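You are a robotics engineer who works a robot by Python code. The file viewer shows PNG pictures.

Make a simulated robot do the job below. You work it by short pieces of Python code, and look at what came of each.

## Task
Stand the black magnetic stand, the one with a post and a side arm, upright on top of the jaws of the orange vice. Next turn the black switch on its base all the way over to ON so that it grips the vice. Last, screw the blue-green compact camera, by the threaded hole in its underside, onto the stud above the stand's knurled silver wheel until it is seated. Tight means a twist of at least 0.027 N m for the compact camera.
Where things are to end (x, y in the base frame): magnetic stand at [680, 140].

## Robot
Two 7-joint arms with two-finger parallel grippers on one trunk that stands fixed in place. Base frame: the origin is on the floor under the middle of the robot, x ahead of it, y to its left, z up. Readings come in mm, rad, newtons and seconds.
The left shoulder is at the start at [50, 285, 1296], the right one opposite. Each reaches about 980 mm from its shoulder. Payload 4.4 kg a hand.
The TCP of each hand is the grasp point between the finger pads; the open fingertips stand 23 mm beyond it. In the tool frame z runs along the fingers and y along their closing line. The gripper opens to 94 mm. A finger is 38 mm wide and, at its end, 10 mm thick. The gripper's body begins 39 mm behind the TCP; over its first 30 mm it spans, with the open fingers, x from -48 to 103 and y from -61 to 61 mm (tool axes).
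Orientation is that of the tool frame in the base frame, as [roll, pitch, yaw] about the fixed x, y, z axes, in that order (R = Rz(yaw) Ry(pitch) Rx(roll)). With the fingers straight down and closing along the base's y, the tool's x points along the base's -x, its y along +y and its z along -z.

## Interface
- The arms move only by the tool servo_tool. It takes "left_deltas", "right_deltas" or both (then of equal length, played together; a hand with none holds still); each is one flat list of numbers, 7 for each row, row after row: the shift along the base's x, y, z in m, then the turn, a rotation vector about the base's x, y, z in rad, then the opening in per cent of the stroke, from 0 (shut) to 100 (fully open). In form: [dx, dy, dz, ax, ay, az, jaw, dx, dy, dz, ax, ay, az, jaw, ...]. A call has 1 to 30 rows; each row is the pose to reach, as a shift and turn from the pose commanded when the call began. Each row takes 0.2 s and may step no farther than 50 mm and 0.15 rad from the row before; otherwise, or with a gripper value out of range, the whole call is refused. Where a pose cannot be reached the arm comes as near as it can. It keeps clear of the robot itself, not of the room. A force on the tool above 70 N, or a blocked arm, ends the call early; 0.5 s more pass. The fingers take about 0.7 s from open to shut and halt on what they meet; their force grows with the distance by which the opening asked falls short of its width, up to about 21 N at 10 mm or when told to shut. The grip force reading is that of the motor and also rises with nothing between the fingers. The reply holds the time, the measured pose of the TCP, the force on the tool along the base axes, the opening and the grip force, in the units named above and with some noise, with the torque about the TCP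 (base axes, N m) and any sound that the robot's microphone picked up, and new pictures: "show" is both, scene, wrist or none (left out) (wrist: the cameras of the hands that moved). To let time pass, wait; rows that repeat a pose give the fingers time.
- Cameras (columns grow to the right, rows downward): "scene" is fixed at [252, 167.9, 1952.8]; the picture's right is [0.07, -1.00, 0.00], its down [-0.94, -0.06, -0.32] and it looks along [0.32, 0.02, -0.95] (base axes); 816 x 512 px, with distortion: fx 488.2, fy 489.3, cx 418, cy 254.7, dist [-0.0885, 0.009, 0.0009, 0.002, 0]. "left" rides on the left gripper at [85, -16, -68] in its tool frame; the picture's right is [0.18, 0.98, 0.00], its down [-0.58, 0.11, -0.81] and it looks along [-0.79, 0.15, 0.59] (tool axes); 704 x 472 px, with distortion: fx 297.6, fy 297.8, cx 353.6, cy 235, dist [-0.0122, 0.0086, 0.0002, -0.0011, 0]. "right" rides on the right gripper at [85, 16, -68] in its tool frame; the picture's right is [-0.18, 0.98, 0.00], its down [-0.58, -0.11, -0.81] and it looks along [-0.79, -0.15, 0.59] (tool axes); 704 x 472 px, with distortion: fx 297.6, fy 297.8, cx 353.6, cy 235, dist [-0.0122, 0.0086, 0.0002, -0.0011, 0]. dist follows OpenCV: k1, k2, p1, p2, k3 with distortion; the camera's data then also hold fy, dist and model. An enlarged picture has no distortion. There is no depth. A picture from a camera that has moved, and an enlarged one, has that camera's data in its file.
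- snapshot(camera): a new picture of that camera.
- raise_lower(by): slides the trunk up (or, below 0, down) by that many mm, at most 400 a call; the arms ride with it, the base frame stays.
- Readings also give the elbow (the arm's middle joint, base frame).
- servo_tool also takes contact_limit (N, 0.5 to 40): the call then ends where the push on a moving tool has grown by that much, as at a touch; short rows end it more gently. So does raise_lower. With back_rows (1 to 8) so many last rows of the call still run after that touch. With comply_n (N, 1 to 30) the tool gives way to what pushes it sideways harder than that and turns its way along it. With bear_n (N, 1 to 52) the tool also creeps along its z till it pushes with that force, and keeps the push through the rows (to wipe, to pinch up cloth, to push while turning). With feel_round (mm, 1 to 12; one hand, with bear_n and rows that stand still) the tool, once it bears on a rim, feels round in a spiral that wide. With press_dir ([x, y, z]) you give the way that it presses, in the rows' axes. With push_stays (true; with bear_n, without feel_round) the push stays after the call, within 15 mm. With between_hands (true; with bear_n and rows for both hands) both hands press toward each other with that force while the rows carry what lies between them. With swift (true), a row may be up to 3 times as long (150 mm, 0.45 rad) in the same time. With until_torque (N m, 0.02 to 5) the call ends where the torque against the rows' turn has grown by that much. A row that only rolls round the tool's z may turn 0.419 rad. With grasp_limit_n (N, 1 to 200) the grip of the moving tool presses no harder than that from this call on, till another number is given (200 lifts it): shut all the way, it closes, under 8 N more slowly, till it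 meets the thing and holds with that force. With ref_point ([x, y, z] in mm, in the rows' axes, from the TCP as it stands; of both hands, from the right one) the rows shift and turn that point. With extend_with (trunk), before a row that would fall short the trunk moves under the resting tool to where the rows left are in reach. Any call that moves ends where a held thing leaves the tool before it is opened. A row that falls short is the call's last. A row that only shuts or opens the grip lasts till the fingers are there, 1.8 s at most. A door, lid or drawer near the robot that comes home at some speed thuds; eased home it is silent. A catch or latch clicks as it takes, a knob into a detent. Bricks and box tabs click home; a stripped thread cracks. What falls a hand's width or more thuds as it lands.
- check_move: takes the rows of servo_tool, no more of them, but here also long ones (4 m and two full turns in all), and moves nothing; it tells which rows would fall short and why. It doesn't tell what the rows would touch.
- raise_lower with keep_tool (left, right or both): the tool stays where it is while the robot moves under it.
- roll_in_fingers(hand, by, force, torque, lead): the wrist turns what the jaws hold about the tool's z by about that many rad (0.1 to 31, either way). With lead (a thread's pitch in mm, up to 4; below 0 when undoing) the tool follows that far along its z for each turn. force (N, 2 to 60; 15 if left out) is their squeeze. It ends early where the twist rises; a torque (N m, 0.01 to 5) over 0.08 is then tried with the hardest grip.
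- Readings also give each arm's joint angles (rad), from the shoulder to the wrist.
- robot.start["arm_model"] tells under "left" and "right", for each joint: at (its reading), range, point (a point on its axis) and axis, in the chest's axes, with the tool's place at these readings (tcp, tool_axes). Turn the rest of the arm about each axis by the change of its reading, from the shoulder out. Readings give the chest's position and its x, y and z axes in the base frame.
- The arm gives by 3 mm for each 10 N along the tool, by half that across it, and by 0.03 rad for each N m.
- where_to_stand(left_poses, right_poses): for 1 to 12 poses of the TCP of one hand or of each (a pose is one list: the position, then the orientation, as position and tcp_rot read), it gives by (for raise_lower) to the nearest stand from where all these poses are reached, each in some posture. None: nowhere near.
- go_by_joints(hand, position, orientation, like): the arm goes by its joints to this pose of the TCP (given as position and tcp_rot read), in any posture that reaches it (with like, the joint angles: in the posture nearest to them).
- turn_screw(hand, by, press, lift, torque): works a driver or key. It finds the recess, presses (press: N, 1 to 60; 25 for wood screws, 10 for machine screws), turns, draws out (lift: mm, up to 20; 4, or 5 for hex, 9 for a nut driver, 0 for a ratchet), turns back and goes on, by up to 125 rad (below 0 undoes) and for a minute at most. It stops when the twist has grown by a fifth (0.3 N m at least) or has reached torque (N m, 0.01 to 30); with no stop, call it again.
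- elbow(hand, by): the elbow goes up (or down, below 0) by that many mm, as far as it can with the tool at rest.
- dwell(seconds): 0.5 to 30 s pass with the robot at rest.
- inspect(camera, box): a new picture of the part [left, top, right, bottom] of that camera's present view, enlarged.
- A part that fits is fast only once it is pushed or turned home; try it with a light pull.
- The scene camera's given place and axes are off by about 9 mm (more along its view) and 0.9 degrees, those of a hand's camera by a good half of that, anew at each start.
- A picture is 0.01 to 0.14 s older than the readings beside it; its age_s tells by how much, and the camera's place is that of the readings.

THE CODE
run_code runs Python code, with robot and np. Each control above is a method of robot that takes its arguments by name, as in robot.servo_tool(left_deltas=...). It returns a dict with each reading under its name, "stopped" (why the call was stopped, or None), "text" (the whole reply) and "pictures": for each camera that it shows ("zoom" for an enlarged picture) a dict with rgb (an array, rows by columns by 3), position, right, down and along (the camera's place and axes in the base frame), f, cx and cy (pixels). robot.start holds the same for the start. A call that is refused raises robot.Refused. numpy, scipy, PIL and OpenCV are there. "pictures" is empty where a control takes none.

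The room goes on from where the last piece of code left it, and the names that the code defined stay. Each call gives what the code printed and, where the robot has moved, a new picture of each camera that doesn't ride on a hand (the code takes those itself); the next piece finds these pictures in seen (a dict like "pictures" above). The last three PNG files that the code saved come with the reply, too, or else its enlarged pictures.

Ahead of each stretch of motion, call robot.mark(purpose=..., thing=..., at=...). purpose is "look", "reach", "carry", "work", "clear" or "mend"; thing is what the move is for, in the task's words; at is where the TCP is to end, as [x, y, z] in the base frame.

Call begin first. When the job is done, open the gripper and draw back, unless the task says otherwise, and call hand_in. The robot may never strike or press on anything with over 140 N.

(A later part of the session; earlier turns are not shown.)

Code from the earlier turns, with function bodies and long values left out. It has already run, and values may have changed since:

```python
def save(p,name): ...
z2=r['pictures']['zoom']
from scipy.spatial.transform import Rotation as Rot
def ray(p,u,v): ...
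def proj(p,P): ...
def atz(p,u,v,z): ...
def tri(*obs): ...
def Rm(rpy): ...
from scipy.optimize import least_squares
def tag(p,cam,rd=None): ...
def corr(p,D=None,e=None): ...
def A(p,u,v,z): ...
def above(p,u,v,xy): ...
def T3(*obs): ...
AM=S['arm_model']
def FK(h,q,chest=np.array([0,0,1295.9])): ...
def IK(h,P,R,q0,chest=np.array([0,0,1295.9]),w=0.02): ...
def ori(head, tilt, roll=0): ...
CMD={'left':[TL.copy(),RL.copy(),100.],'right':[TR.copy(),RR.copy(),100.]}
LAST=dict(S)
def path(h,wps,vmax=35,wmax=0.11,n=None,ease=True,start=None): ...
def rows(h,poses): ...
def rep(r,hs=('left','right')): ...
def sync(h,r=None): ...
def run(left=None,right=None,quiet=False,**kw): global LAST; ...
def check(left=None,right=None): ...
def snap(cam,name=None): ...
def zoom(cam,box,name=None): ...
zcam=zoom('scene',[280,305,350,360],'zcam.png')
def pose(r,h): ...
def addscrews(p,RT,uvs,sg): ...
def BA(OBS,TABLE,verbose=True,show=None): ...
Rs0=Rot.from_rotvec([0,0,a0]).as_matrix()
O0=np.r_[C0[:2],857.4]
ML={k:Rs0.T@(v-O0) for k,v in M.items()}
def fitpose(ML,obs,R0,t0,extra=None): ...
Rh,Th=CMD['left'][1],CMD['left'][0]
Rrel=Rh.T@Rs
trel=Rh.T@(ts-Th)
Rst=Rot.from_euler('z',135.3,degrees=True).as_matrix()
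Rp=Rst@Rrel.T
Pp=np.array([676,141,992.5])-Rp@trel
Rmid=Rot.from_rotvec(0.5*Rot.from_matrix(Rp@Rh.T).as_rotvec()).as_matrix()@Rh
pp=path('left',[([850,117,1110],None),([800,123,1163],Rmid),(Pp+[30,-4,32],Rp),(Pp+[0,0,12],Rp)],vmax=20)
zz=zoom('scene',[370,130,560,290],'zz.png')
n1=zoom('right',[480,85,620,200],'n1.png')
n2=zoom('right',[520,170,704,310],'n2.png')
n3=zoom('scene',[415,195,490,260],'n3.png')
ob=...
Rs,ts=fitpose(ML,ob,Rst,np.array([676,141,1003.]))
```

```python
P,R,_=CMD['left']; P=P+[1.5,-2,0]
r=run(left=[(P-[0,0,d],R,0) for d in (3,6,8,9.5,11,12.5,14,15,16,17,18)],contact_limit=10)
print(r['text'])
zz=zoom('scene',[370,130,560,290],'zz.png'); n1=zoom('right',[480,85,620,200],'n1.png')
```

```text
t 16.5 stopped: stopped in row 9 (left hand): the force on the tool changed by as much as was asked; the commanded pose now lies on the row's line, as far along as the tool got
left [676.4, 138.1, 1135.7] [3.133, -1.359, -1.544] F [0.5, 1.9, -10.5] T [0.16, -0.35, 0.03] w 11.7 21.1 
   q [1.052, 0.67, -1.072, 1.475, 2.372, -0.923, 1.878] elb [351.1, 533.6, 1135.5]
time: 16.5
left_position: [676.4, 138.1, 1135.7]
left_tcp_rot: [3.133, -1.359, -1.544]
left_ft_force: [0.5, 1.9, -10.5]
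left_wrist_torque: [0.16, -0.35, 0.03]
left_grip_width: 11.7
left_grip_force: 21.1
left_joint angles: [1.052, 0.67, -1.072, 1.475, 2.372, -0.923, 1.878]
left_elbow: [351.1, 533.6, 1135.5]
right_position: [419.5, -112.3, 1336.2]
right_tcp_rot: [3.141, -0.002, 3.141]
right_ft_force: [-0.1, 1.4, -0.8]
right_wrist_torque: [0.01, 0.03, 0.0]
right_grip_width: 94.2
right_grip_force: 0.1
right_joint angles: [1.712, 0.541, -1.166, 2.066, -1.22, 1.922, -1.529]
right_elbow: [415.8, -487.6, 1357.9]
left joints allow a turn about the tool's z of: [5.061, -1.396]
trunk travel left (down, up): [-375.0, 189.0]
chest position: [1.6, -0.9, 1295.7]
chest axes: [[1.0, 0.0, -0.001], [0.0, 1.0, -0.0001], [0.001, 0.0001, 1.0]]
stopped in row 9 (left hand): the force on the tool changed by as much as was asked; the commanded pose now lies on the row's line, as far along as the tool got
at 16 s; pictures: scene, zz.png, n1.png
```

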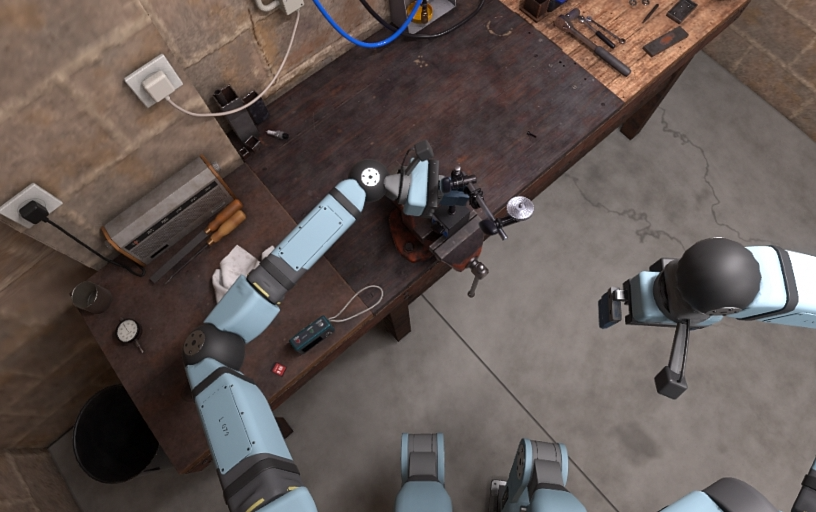

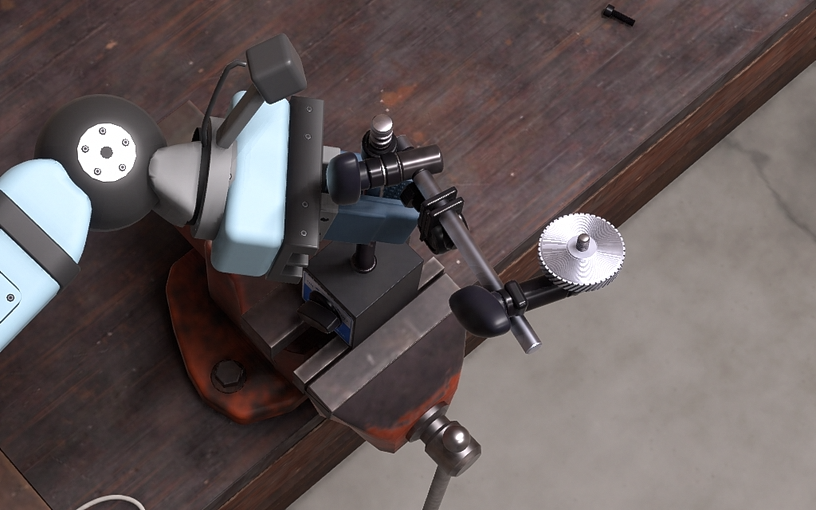

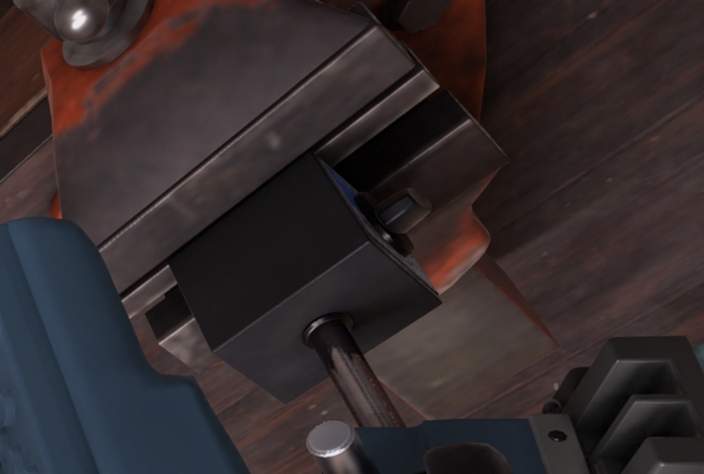

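```python
P,R,_=CMD['left']
r=run(left=[(P-[0,0,d],R,0) for d in (1,2,2,2)])
n1=zoom('right',[480,85,620,200],'n1.png'); n3=zoom('scene',[415,195,490,260],'n3.png')
```

```text
t 17.3 stopped: None
left [676.3, 138.1, 1135.7] [3.138, -1.359, -1.546] F [1.3, 0.0, -6.3] T [0.21, -0.27, -0.07] w 11.7 21.4 
   q [1.052, 0.67, -1.07, 1.473, 2.372, -0.923, 1.878] elb [351.1, 533.6, 1135.5]
at 17 s; pictures: scene, n1.png, n3.png
```

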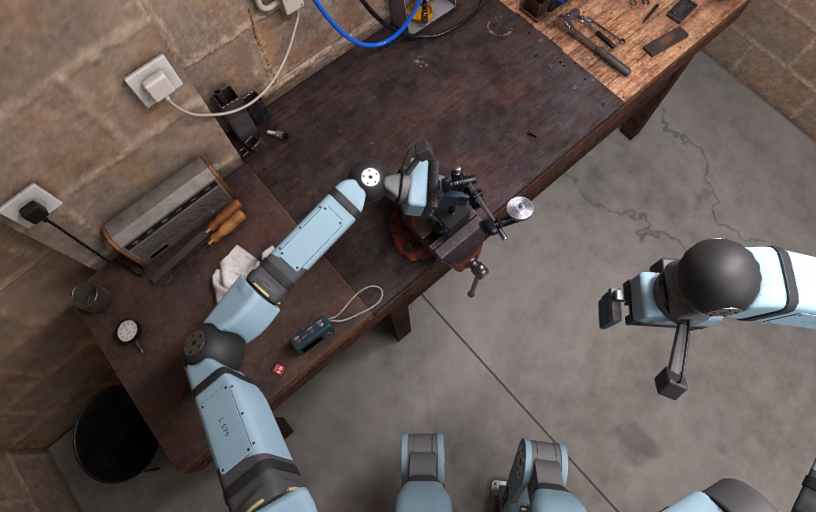

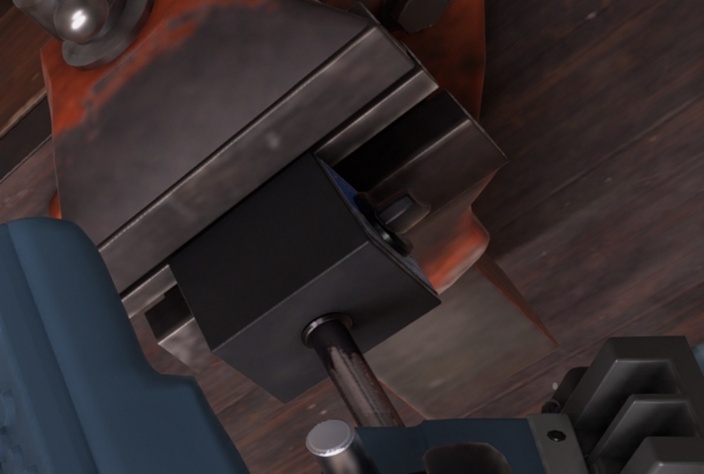

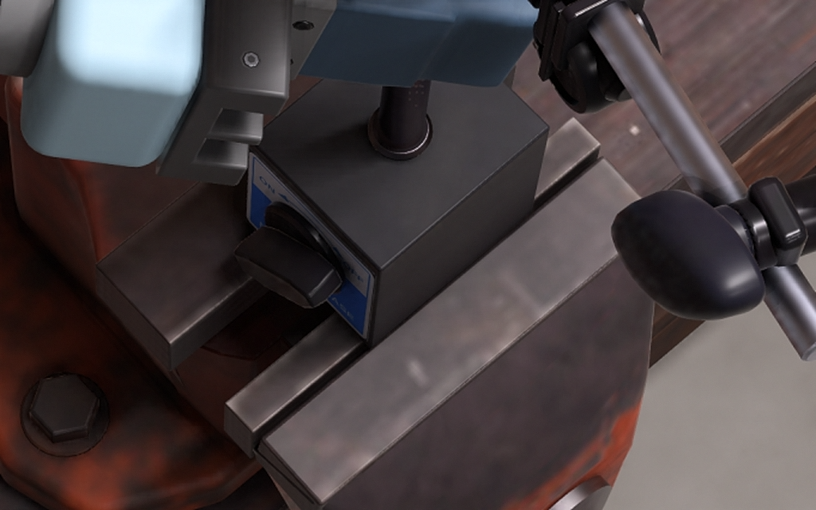

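```python
ob=[(n1,'bFR',314,152),(n1,'bBR',170,262),(n1,'tFR',370,240),(n1,'tBR',213,352),(n1,'tBL',286,403),(n1,'tFL',441,302),(n1,'foot',327,332),
(n3,'tFR',381,270),(n3,'tBR',550,130),(n3,'tFL',252,145),(n3,'bFR',371,348),(n3,'bBR',533,213),(n3,'foot',400,134)]
Rs,ts=fitpose(ML,ob,Rst,np.array([676,141,994.]))
# wing in the stand's frame, from the first views
for w in ([811.5,124.7,896.6],[826.1,146.3,871.6],[821.9,120.1,897.2]): print(Rs0.T@(np.array(w)-O0))
SW=ts+Rs@[30,0,27]; nrm=Rs[:,0].copy(); nrm[2]=0; nrm/=np.linalg.norm(nrm)
head=np.degrees(np.arctan2(-nrm[1],-nrm[0])); print(SW,head)
def swR(roll,lean=8): return ori(head,0,roll)@Rot.from_euler('y',-lean,degrees=True).as_matrix()
print(swR(0)[:,2])
P,R,_=CMD['left']; P=P-[0,0,2]
pre=SW+nrm*78+[0,0,12]
pp=path('left',[(P+[-1,55,4],R,55),([635,236,1098],ori(-65,12,20),55),(pre,swR(45),55)],vmax=25,start=(P,R,50))
full=pp+[(SW+nrm*27,swR(45),20)]+[(SW+nrm*27,swR(a),20) for a in (25,0,-25,-50,-75)]
q=np.array(LAST['left_joint angles'])
for P_,R_,j in full:
    q,e=IK('left',P_,R_,q); print(P_.round(0),q.round(2),round(e,3),FK('left',q)[2][3].round(0))
check(left=full)
```

```text
t [674.8 139.8 993.4] rpy [  0.3  -0.2 136. ] up [0.007 0.001 1.   ] sd [0.4 0.3 0.4] [0.4 0.4 0.3] res 2.9
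[45.28  15.804 39.2  ]
[ 42.871 -10.156  14.2  ]
[33.95  14.835 39.8  ]
[ 653.377  160.675 1020.478] -43.95600700884227
[ 0.713 -0.687 -0.139]
[ 676.  151. 1134.] [ 1.04  0.68 -1.06  1.46  2.39 -0.95  1.86] 0.0 [ 346.  537. 1135.]
[ 676.  175. 1135.] [ 1.04  0.72 -1.04  1.46  2.41 -0.99  1.84] 0.0 [ 338.  548. 1138.]
[ 675.  194. 1136.] [ 1.03  0.74 -1.03  1.46  2.42 -1.01  1.83] 0.0 [ 330.  557. 1139.]
[ 671.  207. 1133.] [ 1.    0.78 -1.02  1.49  2.41 -0.96  1.8 ] 0.0 [ 317.  569. 1139.]
[ 662.  219. 1125.] [ 0.96  0.83 -1.    1.56  2.38 -0.87  1.77] 0.0 [ 298.  585. 1136.]
[ 651.  229. 1115.] [ 0.91  0.89 -0.99  1.64  2.34 -0.74  1.72] 0.0 [ 276.  600. 1133.]
[ 640.  235. 1104.] [ 0.85  0.93 -0.98  1.72  2.28 -0.6   1.69] 0.0 [ 256.  613. 1131.]
[ 632.  236. 1094.] [ 0.82  0.96 -0.99  1.79  2.22 -0.45  1.66] 0.0 [ 242.  621. 1130.]
[ 625.  236. 1084.] [ 0.8   0.99 -1.03  1.84  2.14 -0.31  1.66] 0.0 [ 233.  627. 1133.]
[ 618.  234. 1074.] [ 0.82  1.02 -1.12  1.88  2.05 -0.16  1.68] 0.0 [ 229.  633. 1142.]
[ 611.  231. 1062.] [ 0.95  1.04 -1.33  1.92  2.07  0.03  1.64] 0.001 [ 238.  639. 1167.]
[ 605.  226. 1050.] [ 1.03  1.04 -1.48  1.94  2.16  0.2   1.49] 0.001 [ 247.  638. 1179.]
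[ 600.  219. 1038.] [ 1.04  1.02 -1.54  1.96  2.21  0.33  1.37] 0.0 [ 253.  633. 1176.]
[ 597.  215. 1032.] [ 1.03  1.01 -1.56  1.96  2.22  0.4   1.32] 0.0 [ 257.  630. 1172.]
[ 634.  179. 1020.] [ 1.06  0.88 -1.57  1.85  2.26  0.4   1.3 ] 0.0 [ 296.  597. 1157.]
[ 634.  179. 1020.] [ 0.98  0.89 -1.46  1.84  2.35  0.3   1.52] 0.0 [ 285.  598. 1142.]
[ 634.  179. 1020.] [ 0.88  0.88 -1.31  1.83  2.5   0.17  1.75] 0.0 [ 271.  596. 1119.]
[ 634.  179. 1020.] [ 0.8   0.86 -1.2   1.81  2.68  0.06  1.95] 0.0 [ 260.  592. 1100.]
[ 634.  179. 1020.] [ 0.74  0.85 -1.12  1.78  2.86 -0.04  2.17] 0.0 [ 253.  587. 1085.]
[ 634.  179. 1020.] [ 0.66  0.82 -1.03  1.76  2.86 -0.11  2.56] 0.0 [ 243.  579. 1066.]
every row is in reach
at 17 s; pictures: scene
```

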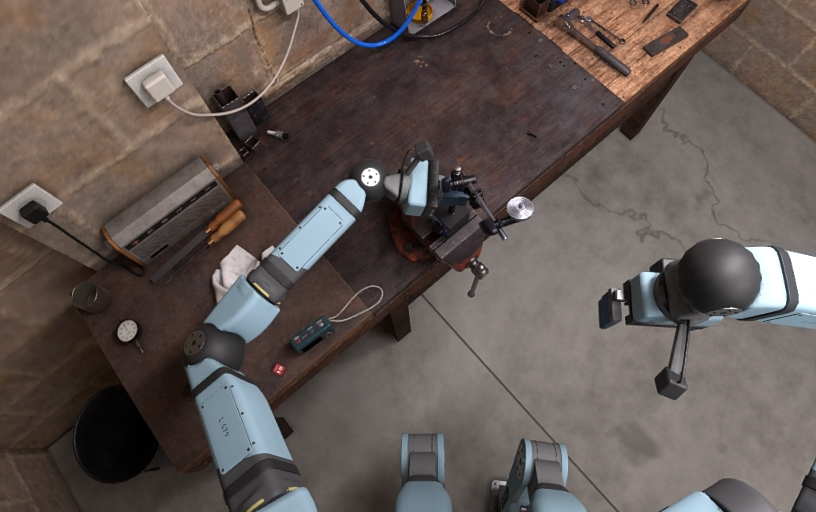

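```python
robot.mark(purpose='clear',thing='magnetic stand',at=[675,190,1136])
r=run(left=[(P,R,0),(P,R,50)])
robot.mark(purpose='reach',thing='black switch on the base',at=[float(x) for x in (SW+nrm*27).round()])
r=run(left=pp)
L5=dict(LAST)
l5=snap('left','l5.png'); u,v=proj(corr(l5),SW); w1=zoom('left',[u-80,v-55,u+80,v+55],'w1.png')
n3=zoom('scene',[415,195,490,260],'n3.png')
```

```text
t 18.1 stopped: None
left [674.2, 137.5, 1133.3] [3.139, -1.357, -1.547] F [0.6, -0.7, -0.7] T [-0.02, 0.0, 0.0] w 47.5 0.1 
   q [1.047, 0.668, -1.07, 1.473, 2.37, -0.923, 1.873] elb [348.5, 529.7, 1132.1]
t 21.3 stopped: None
left [595.6, 213.8, 1031.8] [-1.705, -0.778, -2.141] F [-1.4, 0.1, -0.8] T [-0.05, -0.02, 0.03] w 51.0 0.0 
   q [1.143, 1.007, -1.7, 1.97, 2.18, 0.456, 1.408] elb [268.8, 625.6, 1192.9]
at 21 s; pictures: scene, l5.png, w1.png, n3.png
```

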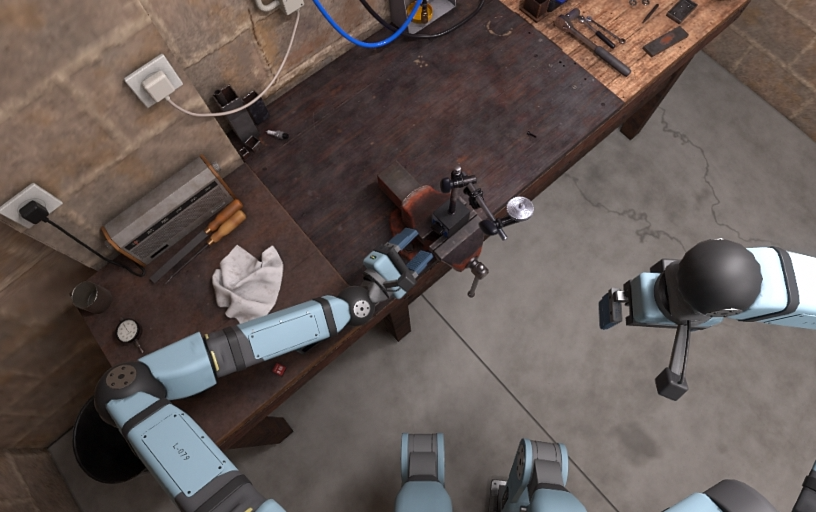

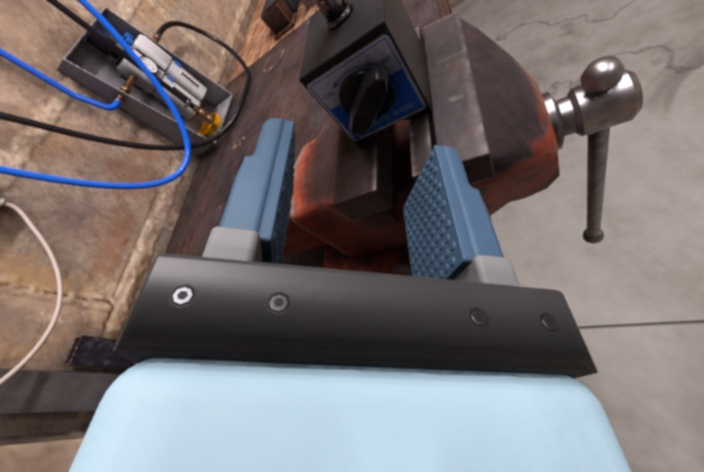

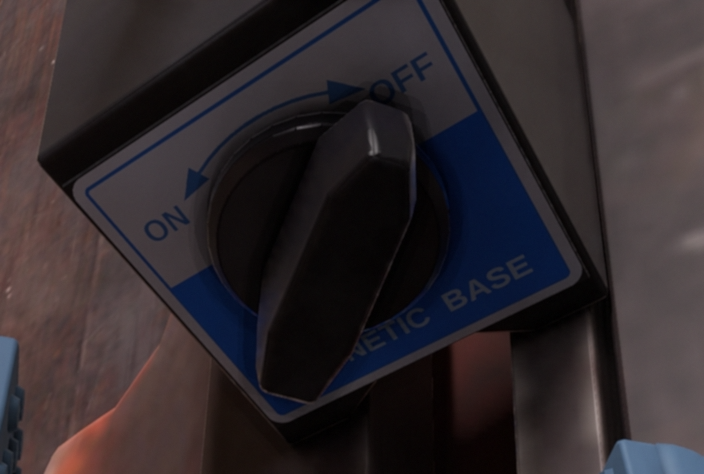

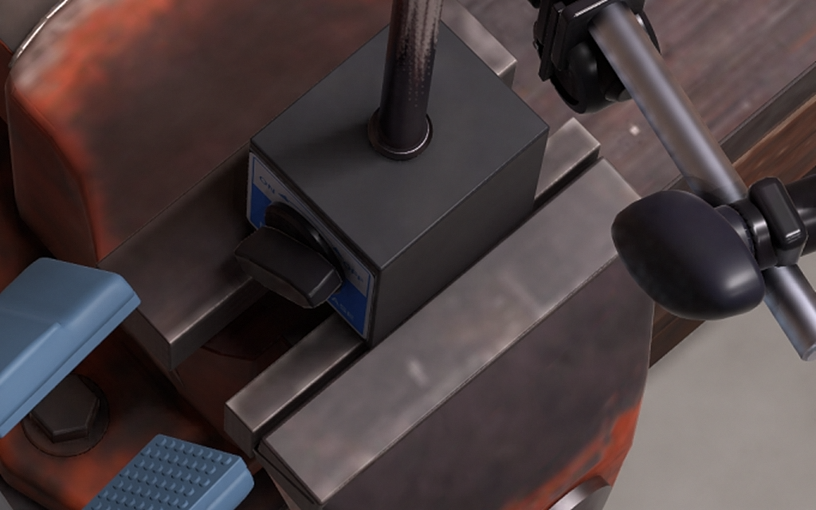

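```python
ob2=[(w1,'tFL',39,160),(w1,'bFL',289,443),(w1,'bFR',608,296),(l5,'tFR',385,24)]
Rs2,ts2=fitpose(ML,ob2+ob,Rs,ts)
for p,k,u,v in ob2: print(k,(proj(corr(p),Rs2@ML[k]+ts2)-[u,v]).round(1))
print('tFL',T3((w1,39,160),(n3,252,145),(n1,441,302)),'bFR',T3((w1,608,296),(n3,371,348),(n1,314,152)),'tFR',T3((l5,385,24),(n3,381,270),(n1,370,240)))
Rs3,ts3=fitpose(ML,ob2,Rs,ts,lambda R,t:list(R[:2,2]/0.003)+[(np.degrees(np.arctan2(R[1,0],R[0,0]))-136)/0.5])
def onface(p,u,v,x,R,t):
    o,d=ray(corr(p),u,v); o=R.T@(o-t); d=R.T@d; return (o+d*(x-o[0])/d[0])
ring=np.array([onface(w1,*uv,30,Rs3,ts3) for uv in ((208,235),(222,165),(255,130),(310,111),(450,215),(440,262),(412,297),(228,290),(440,170))])
Aa=np.c_[2*ring[:,1:],np.ones(len(ring))]; c=np.linalg.lstsq(Aa,(ring[:,1:]**2).sum(1),rcond=None)[0]; print('ring',c[:2],np.sqrt(c[2]+c[:2]@c[:2]))
for x in (43,45,47): print(x,[onface(w1,*uv,x,Rs3,ts3)[1:].round(1) for uv in ((372,155),(410,165),(262,390),(312,403),(325,205),(410,215),(268,335),(355,350))])
print([ (Rs2.T@(T3(a,b)[0]-ts2)).round(1) for a,b in (((w1,372,155),(n3,303,293)),((w1,410,165),(n3,312,308)),((w1,262,390),(n3,236,252)))])
```

```text
t [675.9 140.4 994.5] rpy [ -0.7   0.1 135.2] up [-0.01  -0.007  1.   ] sd [0.2 0.2 0.2] [0.2 0.2 0.2] res 4.7
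tFL [ 3.9 -1.5]
bFL [2.9 0.1]
bFR [2.5 3.6]
tFR [ 1.3 -1.6]
tFL (array([ 670.5,  177.9, 1048.4]), [1.5, 0.8, 1.4]) bFR (array([637.4, 143.2, 994.6]), [0.9, 1.3, 1.5]) tFR (array([ 637.9,  143.2, 1047.3]), [0.8, 1.3, 1.6])
t [676.4 140.5 994.6] rpy [ -0.2   0.  135.6] up [-0.002 -0.002  1.   ] sd [0.4 0.2 0.3] [0.1 0.2 0.3] res 1.7
ring [-0.702 28.402] 15.118711778039778
43 [array([13.3, 41.5]), array([16.1, 38.4]), array([-14.7,  21.2]), array([-10.4,  16. ]), array([ 6.1, 39.2]), array([13.3, 33.1]), array([-9.1, 28. ]), array([-1.3, 20.4])]
45 [array([14. , 42.7]), array([16.8, 39.6]), array([-13.5,  22.7]), array([-9.4, 17.6]), array([ 6.9, 40.4]), array([14. , 34.5]), array([-8.1, 29.4]), array([-0.4, 21.9])]
47 [array([14.7, 43.9]), array([17.4, 40.8]), array([-12.4,  24.2]), array([-8.3, 19.2]), array([ 7.7, 41.7]), array([14.7, 35.8]), array([-7. , 30.8]), array([ 0.5, 23.4])]
[array([43.4, 12.9, 42.4]), array([43.7, 16.3, 39.4]), array([ 43.2, -13.7,  21.9])]
at 21 s; pictures: none, as the robot has not moved
```

```python
nrm=np.array([np.cos(np.radians(135.6)),np.sin(np.radians(135.6)),0]); head=-44.4
AX=ts3+Rs3@[0,0,28.7]
GS=AX+nrm*58.8
print(GS)
pp=path('left',[(AX+nrm*82+[0,0,1.5],swR(52,0),30),(GS,swR(52,0),25)],vmax=11)
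r=run(left=pp)
l6=snap('left','l6.png'); u,v=proj(corr(l6),AX+nrm*40); w2=zoom('left',[u-90,v-70,u+90,v+70],'w2.png')
n1=zoom('right',[510,85,630,185],'n1.png')
```

```text
[ 634.307  181.54  1023.275]
t 22.9 stopped: None
left [632.3, 181.8, 1024.7] [-1.562, -0.666, -2.357] F [0.0, -1.0, 0.3] T [0.0, 0.06, 0.0] w 23.6 0.1 
   q [1.056, 0.89, -1.588, 1.799, 1.712, 0.387, 1.702] elb [294.7, 602.3, 1157.6]
at 23 s; pictures: scene, l6.png, w2.png, n1.png
```

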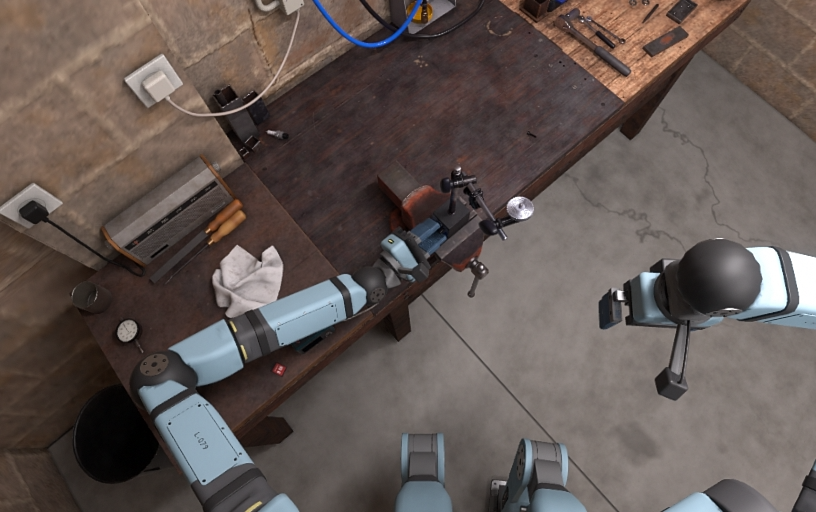

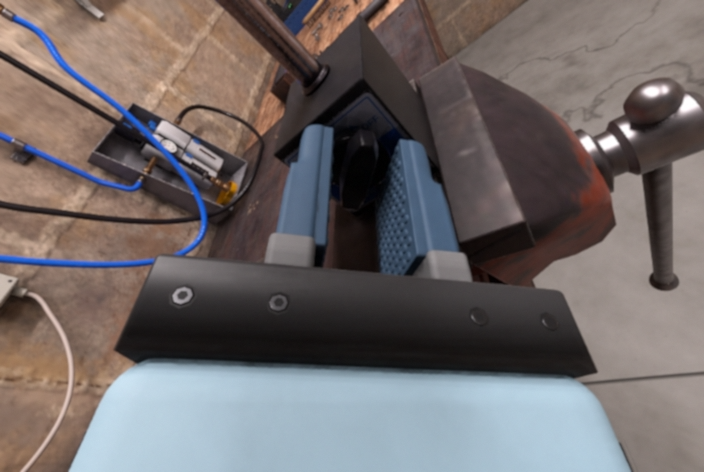

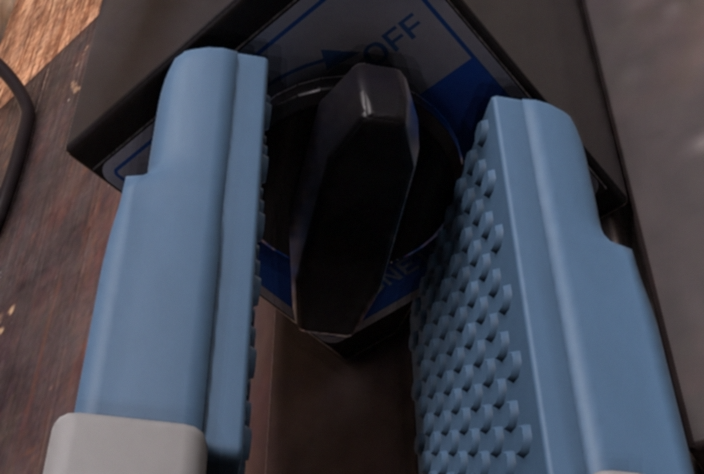

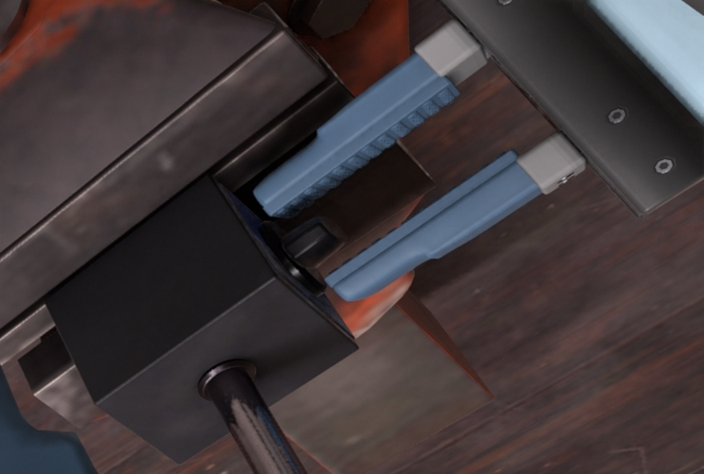

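```python
sync('left'); R,T=pose(LAST,'left')
Rs4,ts4=fitpose(ML,[(w2,'tFL',66,150),(w2,'bFL',347,360),(w2,'bFR',627,203),(l6,'tFR',363,79),(l6,'tBR',361,12)],Rs3,ts3,lambda R,t:list(R[:2,2]/0.003)+[(np.degrees(np.arctan2(R[1,0],R[0,0]))-135.6)/0.5])
for uv in ((368,118),(410,128),(301,328),(350,337)):
    q=onface(w2,*uv,43.3,Rs4,ts4); print(q.round(1),(R.T@(Rs4@q+ts4-T)).round(1))
ring=np.array([onface(w2,*uv,30,Rs4,ts4) for uv in ((275,90),(330,76),(420,95),(462,155),(440,232),(400,260),(262,240),(288,260))])
Aa=np.c_[2*ring[:,1:],np.ones(len(ring))]; c=np.linalg.lstsq(Aa,(ring[:,1:]**2).sum(1),rcond=None)[0]; print('ring',c[:2],np.sqrt(c[2]+c[:2]@c[:2]))
print('axis in tool',R.T@(Rs4@[30,c[0],c[1]]+ts4-T), R.T@(Rs4@[30,0,28.7]+ts4-T), R.T@Rs4[:,0])
```

```text
t [676.9 139.6 995.8] rpy [ -0.    0.  135.4] up [-0.  0.  1.] sd [0.3 0.2 0.2] [0.1 0.2 0.3] res 1.5
[43.3 13.5 41.2] [17.1 -2.  18.2]
[43.3 16.  37.3] [16.7  2.6 18.2]
[ 43.3 -14.3  21.5] [-16.9  -3.7  18. ]
[ 43.3 -10.6  15.9] [-17.4   3.   18. ]
ring [-1.373 27.873] 15.726843304068728
axis in tool [-2.866 -0.677 31.366] [-1.275 -0.479 31.374] [ 0.006 -0.004 -1.   ]
at 23 s; pictures: none, as the robot has not moved
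```

```python
P=T+R@[-1.0,-0.4,3.0]
R0=swR(52,0)
r=run(left=[(P,R0,20),(P,R0,0),(P,R0,0),(P,R0,0)])
robot.mark(purpose='work',thing='black switch on the base',at=[float(x) for x in P.round()])
PS=P.copy()
r=run(left=[(PS,swR(52-a,0),0) for a in (3,8,14,20,26,32,38,44)],until_torque=0.35)
print(r['text'][-400:])
n1=zoom('right',[510,85,630,185],'n1.png'); w2=zoom('left',[270,60,470,220],'w2.png')
```

```text
t 24.0 stopped: None
left [634.5, 180.8, 1024.6] [-1.577, -0.664, -2.336] F [0.0, 0.6, 1.0] T [-0.01, -0.01, -0.05] w 12.3 21.2 
   q [1.059, 0.885, -1.587, 1.798, 1.759, 0.377, 1.656] elb [296.5, 595.6, 1156.2]
t 26.0 stopped: None
left [634.4, 180.6, 1024.4] [-1.61, -1.431, -2.31] F [-1.3, 2.6, 0.6] T [0.08, -0.03, -0.01] w 12.3 21.2 
   q [0.965, 0.883, -1.464, 1.796, 1.726, 0.311, 2.41] elb [282.7, 597.7, 1133.4]
ue: [0.03, 0.04, 0.04]
right_grip_width: 94.2
right_grip_force: 0.0
right_joint angles: [1.712, 0.541, -1.166, 2.066, -1.22, 1.922, -1.529]
right_elbow: [415.8, -487.6, 1357.9]
left joints allow a turn about the tool's z of: [5.585, -1.92]
trunk travel left (down, up): [-375.0, 189.0]
chest position: [-1.1, -0.0, 1295.0]
chest axes: [[1.0, 0.0, 0.0004], [0.0, 1.0, -0.0004], [-0.0004, 0.0004, 1.0]]
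at 26 s; pictures: scene, n1.png, w2.png
```

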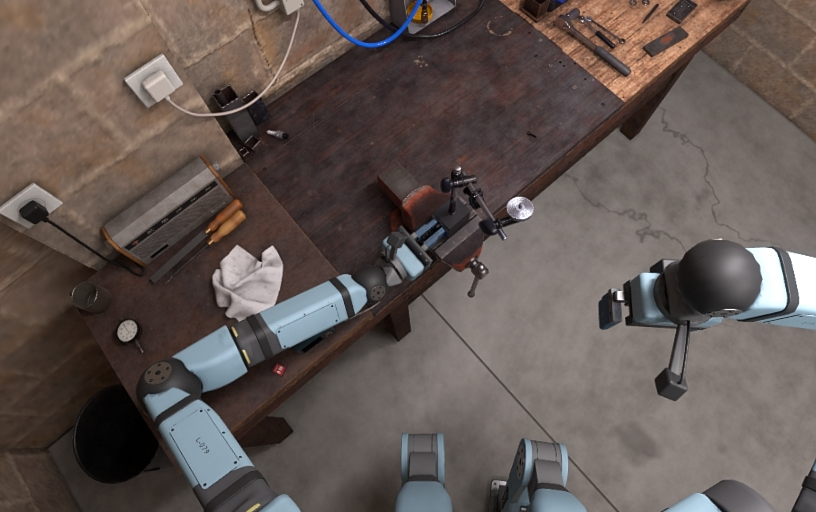

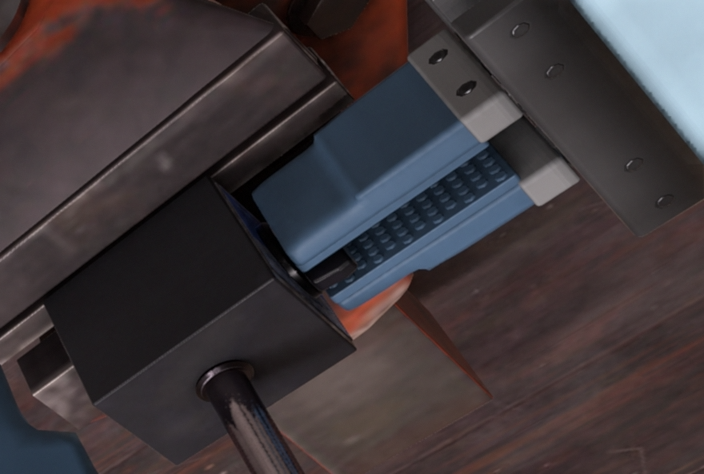

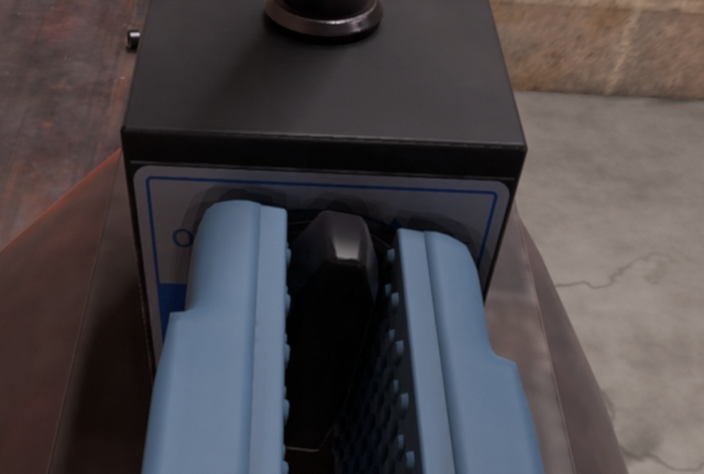

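```python
r=run(left=[(PS,swR(a,0),0) for a in (4,-2,-9,-16,-23,-30,-36,-41,-45,-48,-51,-54,-57,-60,-63,-66,-69,-72)],until_torque=0.22)
print(r['text'][-500:])
R,T=pose(r,'left'); print('roll',np.degrees(Rot.from_matrix(swR(0,0).T@R).as_rotvec()))
n1=zoom('right',[510,85,630,185],'n1.png'); w2=zoom('left',[270,60,470,220],'w2.png')
```

```text
t 29.1 stopped: stopped in row 14 (left hand): the torque grew by the amount asked; the commanded pose is now the measured one
left [634.4, 180.8, 1024.8] [1.579, -0.623, 0.782] F [0.5, 0.8, 0.3] T [0.18, -0.03, -0.03] w 12.6 21.2 
   q [0.578, 0.782, -0.934, 1.796, 1.988, 0.012, 3.012] elb [227.2, 570.4, 1042.0]
0.0]
right_grip_width: 94.2
right_grip_force: 0.1
right_joint angles: [1.712, 0.541, -1.166, 2.066, -1.22, 1.922, -1.529]
right_elbow: [415.8, -487.6, 1357.9]
left joints allow a turn about the tool's z of: [6.283, -0.873]
trunk travel left (down, up): [-375.0, 189.0]
chest position: [-0.7, -0.3, 1295.0]
chest axes: [[1.0, 0.0, 0.0], [0.0, 1.0, -0.0001], [0.0, 0.0001, 1.0]]
heard: click
stopped in row 14 (left hand): the torque grew by the amount asked; the commanded pose is now the measured one
roll [ -0.3    -0.599 -54.301]
at 29 s; pictures: scene, n1.png, w2.png
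```

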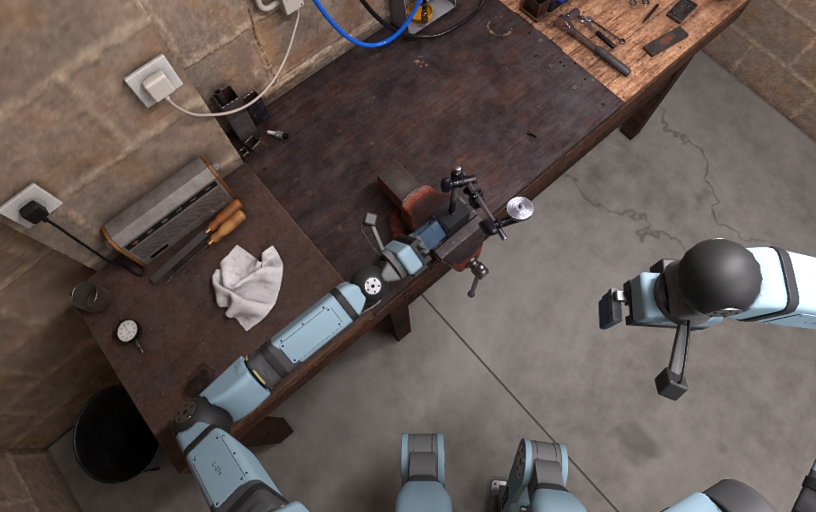

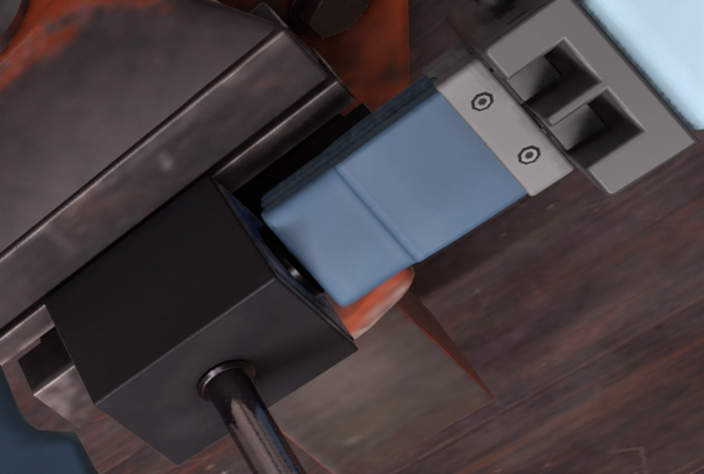

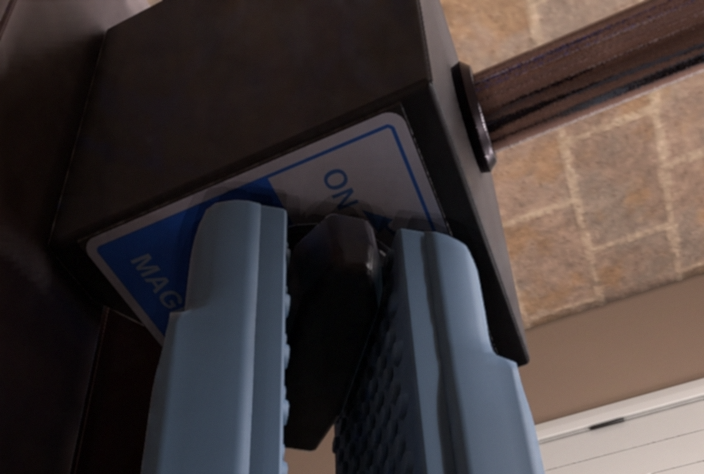

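```python
for n,uv in dict(a=(172,326),b=(487,95),c=(556,183),d=(240,425),rec=(252,329),on=(377,239),ph=(463,175),eye=(541,135)).items(): print(n,A(zcam,*uv,915))
cb=A(zcam,301,457,857.4); print(cb,above(zcam,240,425,cb), A(zcam,594,238,857.4))
P,R,_=CMD['left']
LK=np.array([468,440,1010.])
pp=path('left',[(P+nrm*40+[0,0,6],swR(-50,0),35),([545,300,1055],ori(-44,40,-28),60),(LK,ori(-49,88,0),75)],vmax=32,wmax=0.12,start=(P,R,25))
full=pp+[(np.array([437,424,905.]),ori(-47,90),60)]
q=np.array(LAST['left_joint angles'])
for P_,R_,j in full:
    q,e=IK('left',P_,R_,q); print(P_.round(0),q.round(2),round(e,3),FK('left',q)[2][3].round(0))
check(left=full)
```

```text
a [415.7 465.2 915. ]
b [475.  399.6 915. ]
c [455.3 380.5 915. ]
d [394.2 445.9 915. ]
rec [416.3 446.5 915. ]
on [439.2 420.6 915. ]
ph [455.6 402.6 915. ]
eye [466.4 385.5 915. ]
[394.9 445.1 857.4] [394.  445.5 916.3] [453.1 381.  857.4]
[ 623.  191. 1027.] [ 0.53  0.81 -0.9   1.83  1.98  0.01  2.99] 0.0 [ 215.  577. 1042.]
[ 605.  210. 1031.] [ 0.46  0.85 -0.82  1.89  1.95 -0.01  2.96] 0.0 [ 191.  590. 1043.]
[ 592.  226. 1036.] [ 0.52  0.94 -0.91  1.93  1.97  0.04  2.95] 0.001 [ 189.  615. 1076.]
[ 582.  240. 1040.] [ 0.72  1.06 -1.16  1.98  2.13  0.12  2.85] 0.001 [ 201.  642. 1134.]
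[ 574.  253. 1045.] [ 1.02  1.14 -1.49  2.02  2.36  0.16  2.69] 0.001 [ 216.  658. 1195.]
[ 566.  265. 1049.] [ 1.39  1.16 -1.88  2.06  2.62  0.19  2.5 ] 0.001 [ 230.  663. 1257.]
[ 559.  277. 1052.] [ 1.77  1.12 -2.28  2.08  2.83  0.19  2.37] 0.001 [ 245.  657. 1321.]
[ 551.  290. 1055.] [ 2.03  1.04 -2.57  2.1   2.86  0.17  2.4 ] 0.021 [ 258.  641. 1379.]
[ 543.  304. 1055.] [ 2.03  1.09 -2.57  2.09  2.86  0.09  2.31] 0.154 [ 240.  653. 1371.]
[ 534.  319. 1054.] [ 2.09  1.11 -2.57  2.04  2.12 -0.23  3.  ] 0.188 [ 230.  656. 1379.]
[ 525.  334. 1052.] [ 2.11  1.13 -2.57  2.03  2.05 -0.38  3.  ] 0.201 [ 221.  660. 1380.]
[ 516.  350. 1048.] [ 2.13  1.14 -2.57  2.03  1.98 -0.51  3.  ] 0.196 [ 214.  663. 1380.]
[ 507.  366. 1044.] [ 2.15  1.16 -2.57  2.03  1.91 -0.62  3.  ] 0.177 [ 209.  666. 1379.]
[ 498.  382. 1038.] [ 2.15  1.17 -2.57  2.03  1.83 -0.72  3.  ] 0.149 [ 204.  668. 1377.]
[ 489.  399. 1031.] [ 2.15  1.18 -2.57  2.03  1.75 -0.82  3.  ] 0.115 [ 201.  670. 1375.]
[ 480.  416. 1023.] [ 2.14  1.19 -2.57  2.04  1.68 -0.91  3.  ] 0.079 [ 198.  671. 1372.]
[ 472.  432. 1014.] [ 2.13  1.2  -2.57  2.04  1.6  -0.99  3.  ] 0.047 [ 198.  672. 1369.]
[ 468.  440. 1010.] [ 1.57  1.33 -1.89  2.04  1.43 -1.24  3.  ] 0.02 [ 168.  688. 1289.]
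[437. 424. 905.] [ 0.3   1.14 -0.68  2.02  1.05 -1.46  3.  ] 0.004 [ 119.  662. 1122.]
left hand would fall short: row 9, 10, 11, 12, 13, 14, 15, 16, 17, 18, 19 (row 9: joint 3, 5 at its end (1 is at the shoulder); short by 18.0 mm and 0.157 rad; another posture of the arm reaches the last pose; with extend_with the robot looks for a place from which the rows are in reach)
at 29 s; pictures: scene
```

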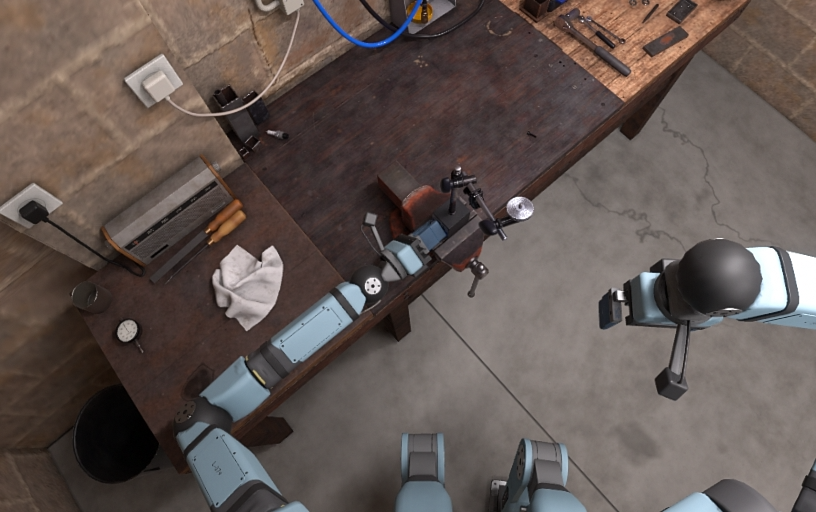

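```python
def IKe(h,P,R,q0,ez,chest=np.array([0,0,1295.9]),free7=True):
    rg=np.array(AM[h]['range'],float)
    if free7: rg[6]=[-9,9]
    q0=np.clip(q0,rg[:,0]+1e-3,rg[:,1]-1e-3)
    def f(q):
        p,r,pts=FK(h,q,chest); return np.r_[(p-P)/100,Rot.from_matrix(r@R.T).as_rotvec(),(pts[3][2]-ez)/1000]
    s=least_squares(f,q0,bounds=(rg[:,0],rg[:,1])); return s.x,np.linalg.norm(s.fun[:6]),FK(h,s.x,chest)[2][3]
for name,P_,hd_ in (('grasp',[437,424,905.],-47),('above',[460,430,1010.],-47),('stud',[610,37,1287.],-47),('stud up',[610,37,1350.],-47)):
    for ez in (1100,1200,1300,1400,1500,1600):
        q,e,el=IKe('left',np.array(P_),ori(hd_,90),np.array([1.4,1.0,-1,2,1.7,-1.5,2.8]),ez); print(name,q.round(2),round(e,3),el.round(0))
```

```text
grasp [ 0.21  1.09 -0.56  2.02  1.01 -1.51  2.97] 0.0 [ 110.  652. 1100.]
grasp [ 0.81  1.26 -1.31  2.02  1.16 -1.25  3.11] 0.0 [ 159.  680. 1200.]
grasp [ 1.67  1.19 -2.33  2.02  1.28 -0.96  3.23] 0.0 [ 222.  669. 1300.]
grasp [ 1.85  1.1  -2.57  2.02  1.33 -0.85  3.27] 0.004 [ 249.  653. 1335.]
grasp [ 1.85  1.09 -2.57  2.02  1.34 -0.86  3.27] 0.011 [ 250.  653. 1336.]
grasp [ 1.85  1.09 -2.57  2.02  1.34 -0.86  3.27] 0.018 [ 251.  652. 1336.]
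above [ 0.31  1.06 -0.38  2.07  1.13 -1.77  2.95] 0.0 [ 132.  648. 1100.]
above [ 0.72  1.27 -0.93  2.07  1.29 -1.51  3.05] 0.0 [ 150.  682. 1200.]
above [ 1.67  1.3  -2.01  2.07  1.42 -1.25  3.11] 0.0 [ 179.  685. 1300.]
above [ 2.12  1.17 -2.57  2.07  1.52 -1.05  3.13] 0.003 [ 208.  667. 1372.]
above [ 2.12  1.16 -2.57  2.07  1.53 -1.06  3.14] 0.015 [ 210.  666. 1374.]
above [ 2.11  1.15 -2.57  2.07  1.53 -1.06  3.14] 0.027 [ 213.  664. 1375.]
stud [ 1.46  0.24 -1.04  1.51  1.42 -2.01  3.52] 0.058 [ 461.  369. 1261.]
stud [ 1.49  0.24 -1.08  1.5   1.45 -2.01  3.53] 0.026 [ 461.  369. 1272.]
stud [ 1.56  0.27 -1.18  1.49  1.53 -1.95  3.53] 0.0 [ 460.  377. 1300.]
stud [ 1.83  0.32 -1.56  1.49  1.81 -1.68  3.5 ] 0.0 [ 442.  397. 1400.]
stud [ 2.11  0.27 -1.95  1.49  2.11 -1.42  3.4 ] 0.0 [ 406.  378. 1500.]
stud [ 2.42  0.05 -2.44  1.49  2.61 -1.14  3.11] 0.0 [ 340.  292. 1600.]
stud up [ 1.59  0.24 -1.06  1.45  1.53 -2.01  3.53] 0.077 [ 462.  367. 1315.]
stud up [ 1.62  0.24 -1.11  1.44  1.56 -2.01  3.52] 0.045 [ 461.  368. 1326.]
stud up [ 1.65  0.24 -1.15  1.42  1.59 -2.01  3.52] 0.014 [ 460.  367. 1338.]
stud up [ 1.82  0.29 -1.4   1.41  1.78 -1.84  3.5 ] 0.0 [ 445.  384. 1400.]
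stud up [ 2.1   0.28 -1.81  1.41  2.09 -1.58  3.4 ] 0.0 [ 405.  381. 1500.]
stud up [ 2.41  0.11 -2.3   1.41  2.53 -1.31  3.15] 0.0 [ 339.  318. 1600.]
at 29 s; pictures: none, as the robot has not moved
```

```python
P,R,_=CMD['left']
LK=np.array([462,440,1005.])
cands={}
cands['a']=[(P+nrm*35+[0,0,5],swR(-48,0),35),([565,255,1050],ori(-50,8,0),55),([510,360,1045],ori(-54,48,8),70),(LK,ori(-56,88,0),75)]
cands['b']=[(P+nrm*35+[0,0,5],swR(-48,0),35),([565,255,1050],ori(-55,15,-10),55),([510,360,1045],ori(-58,50,0),70),(LK,ori(-56,88,0),75)]
for k,w in cands.items():
    pp=path('left',w,vmax=34,wmax=0.125,start=(P,R,25))
    full=pp+[(np.array([440,427,960.]),ori(-49,90),60),(np.array([435,423,905.]),ori(-47.5,90),60)]
    q=np.array(LAST['left_joint angles']); print(k,len(pp))
    for i,(P_,R_,j) in enumerate(full):
        q,e=IK('left',P_,R_,q)
        if i%2==0 or i>len(full)-3: print(P_.round(0),q.round(2),round(e,3),FK('left',q)[2][3].round(0))
    check(left=full)
```

```text
a 21
[ 622.  193. 1027.] [ 0.53  0.81 -0.9   1.84  1.97  0.01  2.98] 0.0 [ 213.  579. 1043.]
[ 597.  219. 1035.] [ 0.39  0.84 -0.74  1.91  1.86 -0.04  2.83] 0.0 [ 174.  589. 1032.]
[ 585.  231. 1043.] [ 0.28  0.82 -0.59  1.94  1.82 -0.15  2.59] 0.0 [ 149.  583. 1017.]
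[ 575.  241. 1048.] [ 0.27  0.85 -0.55  1.97  1.77 -0.23  2.41] 0.0 [ 142.  594. 1026.]
[ 563.  258. 1050.] [ 0.31  0.96 -0.59  2.    1.65 -0.3   2.41] 0.0 [ 141.  622. 1062.]
[ 545.  290. 1049.] [ 0.35  1.1  -0.62  2.05  1.56 -0.44  2.5 ] 0.0 [ 135.  653. 1112.]
[ 525.  331. 1047.] [ 0.4   1.22 -0.64  2.07  1.52 -0.65  2.58] 0.0 [ 126.  675. 1159.]
[ 507.  366. 1044.] [ 0.47  1.28 -0.67  2.09  1.48 -0.89  2.66] 0.0 [ 123.  684. 1187.]
[ 489.  396. 1035.] [ 0.53  1.3  -0.71  2.09  1.41 -1.13  2.74] 0.0 [ 125.  687. 1197.]
[ 473.  423. 1018.] [ 0.57  1.29 -0.76  2.08  1.33 -1.35  2.81] 0.0 [ 131.  685. 1196.]
[ 462.  440. 1005.] [ 0.59  1.27 -0.8   2.06  1.28 -1.49  2.85] 0.0 [ 137.  683. 1191.]
[440. 427. 960.] [ 0.42  1.22 -0.72  2.08  1.16 -1.5   3.  ] 0.001 [ 127.  675. 1159.]
[435. 423. 905.] [ 0.29  1.14 -0.67  2.02  1.05 -1.46  3.  ] 0.0 [ 118.  662. 1122.]
every row is in reach
b 19
[ 622.  193. 1027.] [ 0.53  0.81 -0.89  1.84  1.97  0.01  2.98] 0.0 [ 213.  579. 1043.]
[ 596.  220. 1036.] [ 0.4   0.85 -0.74  1.91  1.88 -0.06  2.84] 0.0 [ 175.  592. 1037.]
[ 583.  233. 1044.] [ 0.36  0.89 -0.67  1.94  1.84 -0.19  2.66] 0.0 [ 162.  603. 1045.]
[ 571.  247. 1049.] [ 0.42  0.98 -0.71  1.97  1.76 -0.31  2.6 ] 0.0 [ 164.  626. 1077.]
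[ 553.  274. 1050.] [ 0.48  1.09 -0.75  2.01  1.67 -0.46  2.62] 0.0 [ 159.  651. 1119.]
[ 531.  318. 1048.] [ 0.53  1.21 -0.77  2.04  1.62 -0.65  2.65] 0.0 [ 144.  673. 1164.]
[ 510.  360. 1045.] [ 0.59  1.29 -0.79  2.07  1.55 -0.87  2.7 ] 0.0 [ 133.  685. 1196.]
[ 491.  393. 1036.] [ 0.63  1.32 -0.83  2.08  1.47 -1.09  2.77] 0.0 [ 131.  688. 1209.]
[ 473.  422. 1019.] [ 0.67  1.32 -0.87  2.07  1.37 -1.31  2.83] 0.0 [ 135.  688. 1209.]
[ 462.  440. 1005.] [ 0.69  1.3  -0.91  2.06  1.3  -1.46  2.86] 0.0 [ 141.  685. 1204.]
[440. 427. 960.] [ 0.42  1.22 -0.72  2.08  1.16 -1.5   3.  ] 0.001 [ 128.  675. 1159.]
[435. 423. 905.] [ 0.29  1.14 -0.67  2.02  1.05 -1.46  3.  ] 0.0 [ 118.  662. 1122.]
every row is in reach
at 29 s; pictures: scene
```

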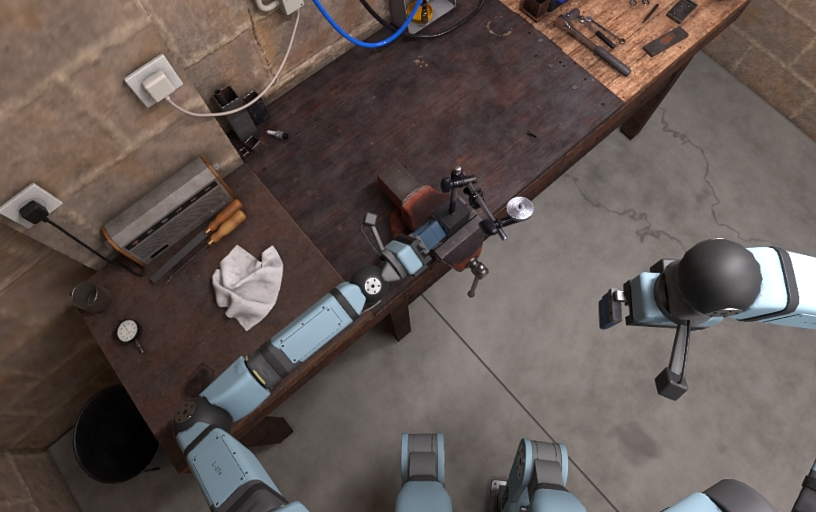

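```python
P,R,_=CMD['left']
robot.mark(purpose='clear',thing='black switch on the base',at=[float(x) for x in (P+nrm*38).round()])
Rb=swR(-53,0)
r=run(left=[(P,Rb,22),(P+nrm*5,Rb,22),(P+nrm*20+[0,0,2],Rb,24),(P+nrm*38+[0,0,6],swR(-48,0),38)])
l7=snap('left'); u,v=proj(corr(l7),AX+nrm*35); w3=zoom('left',[u-80,v-55,u+80,v+55],'w3.png')
n3=zoom('scene',[415,195,490,260],'n3.png')
```

```text
t 30.3 stopped: None
left [608.0, 208.1, 1030.3] [1.577, -0.729, 0.791] F [0.5, 0.1, -0.2] T [0.0, 0.03, 0.02] w 35.7 0.1 
   q [0.48, 0.846, -0.845, 1.88, 1.932, -0.002, 2.957] elb [192.9, 592.0, 1045.5]
at 30 s; pictures: scene, w3.png, n3.png
```

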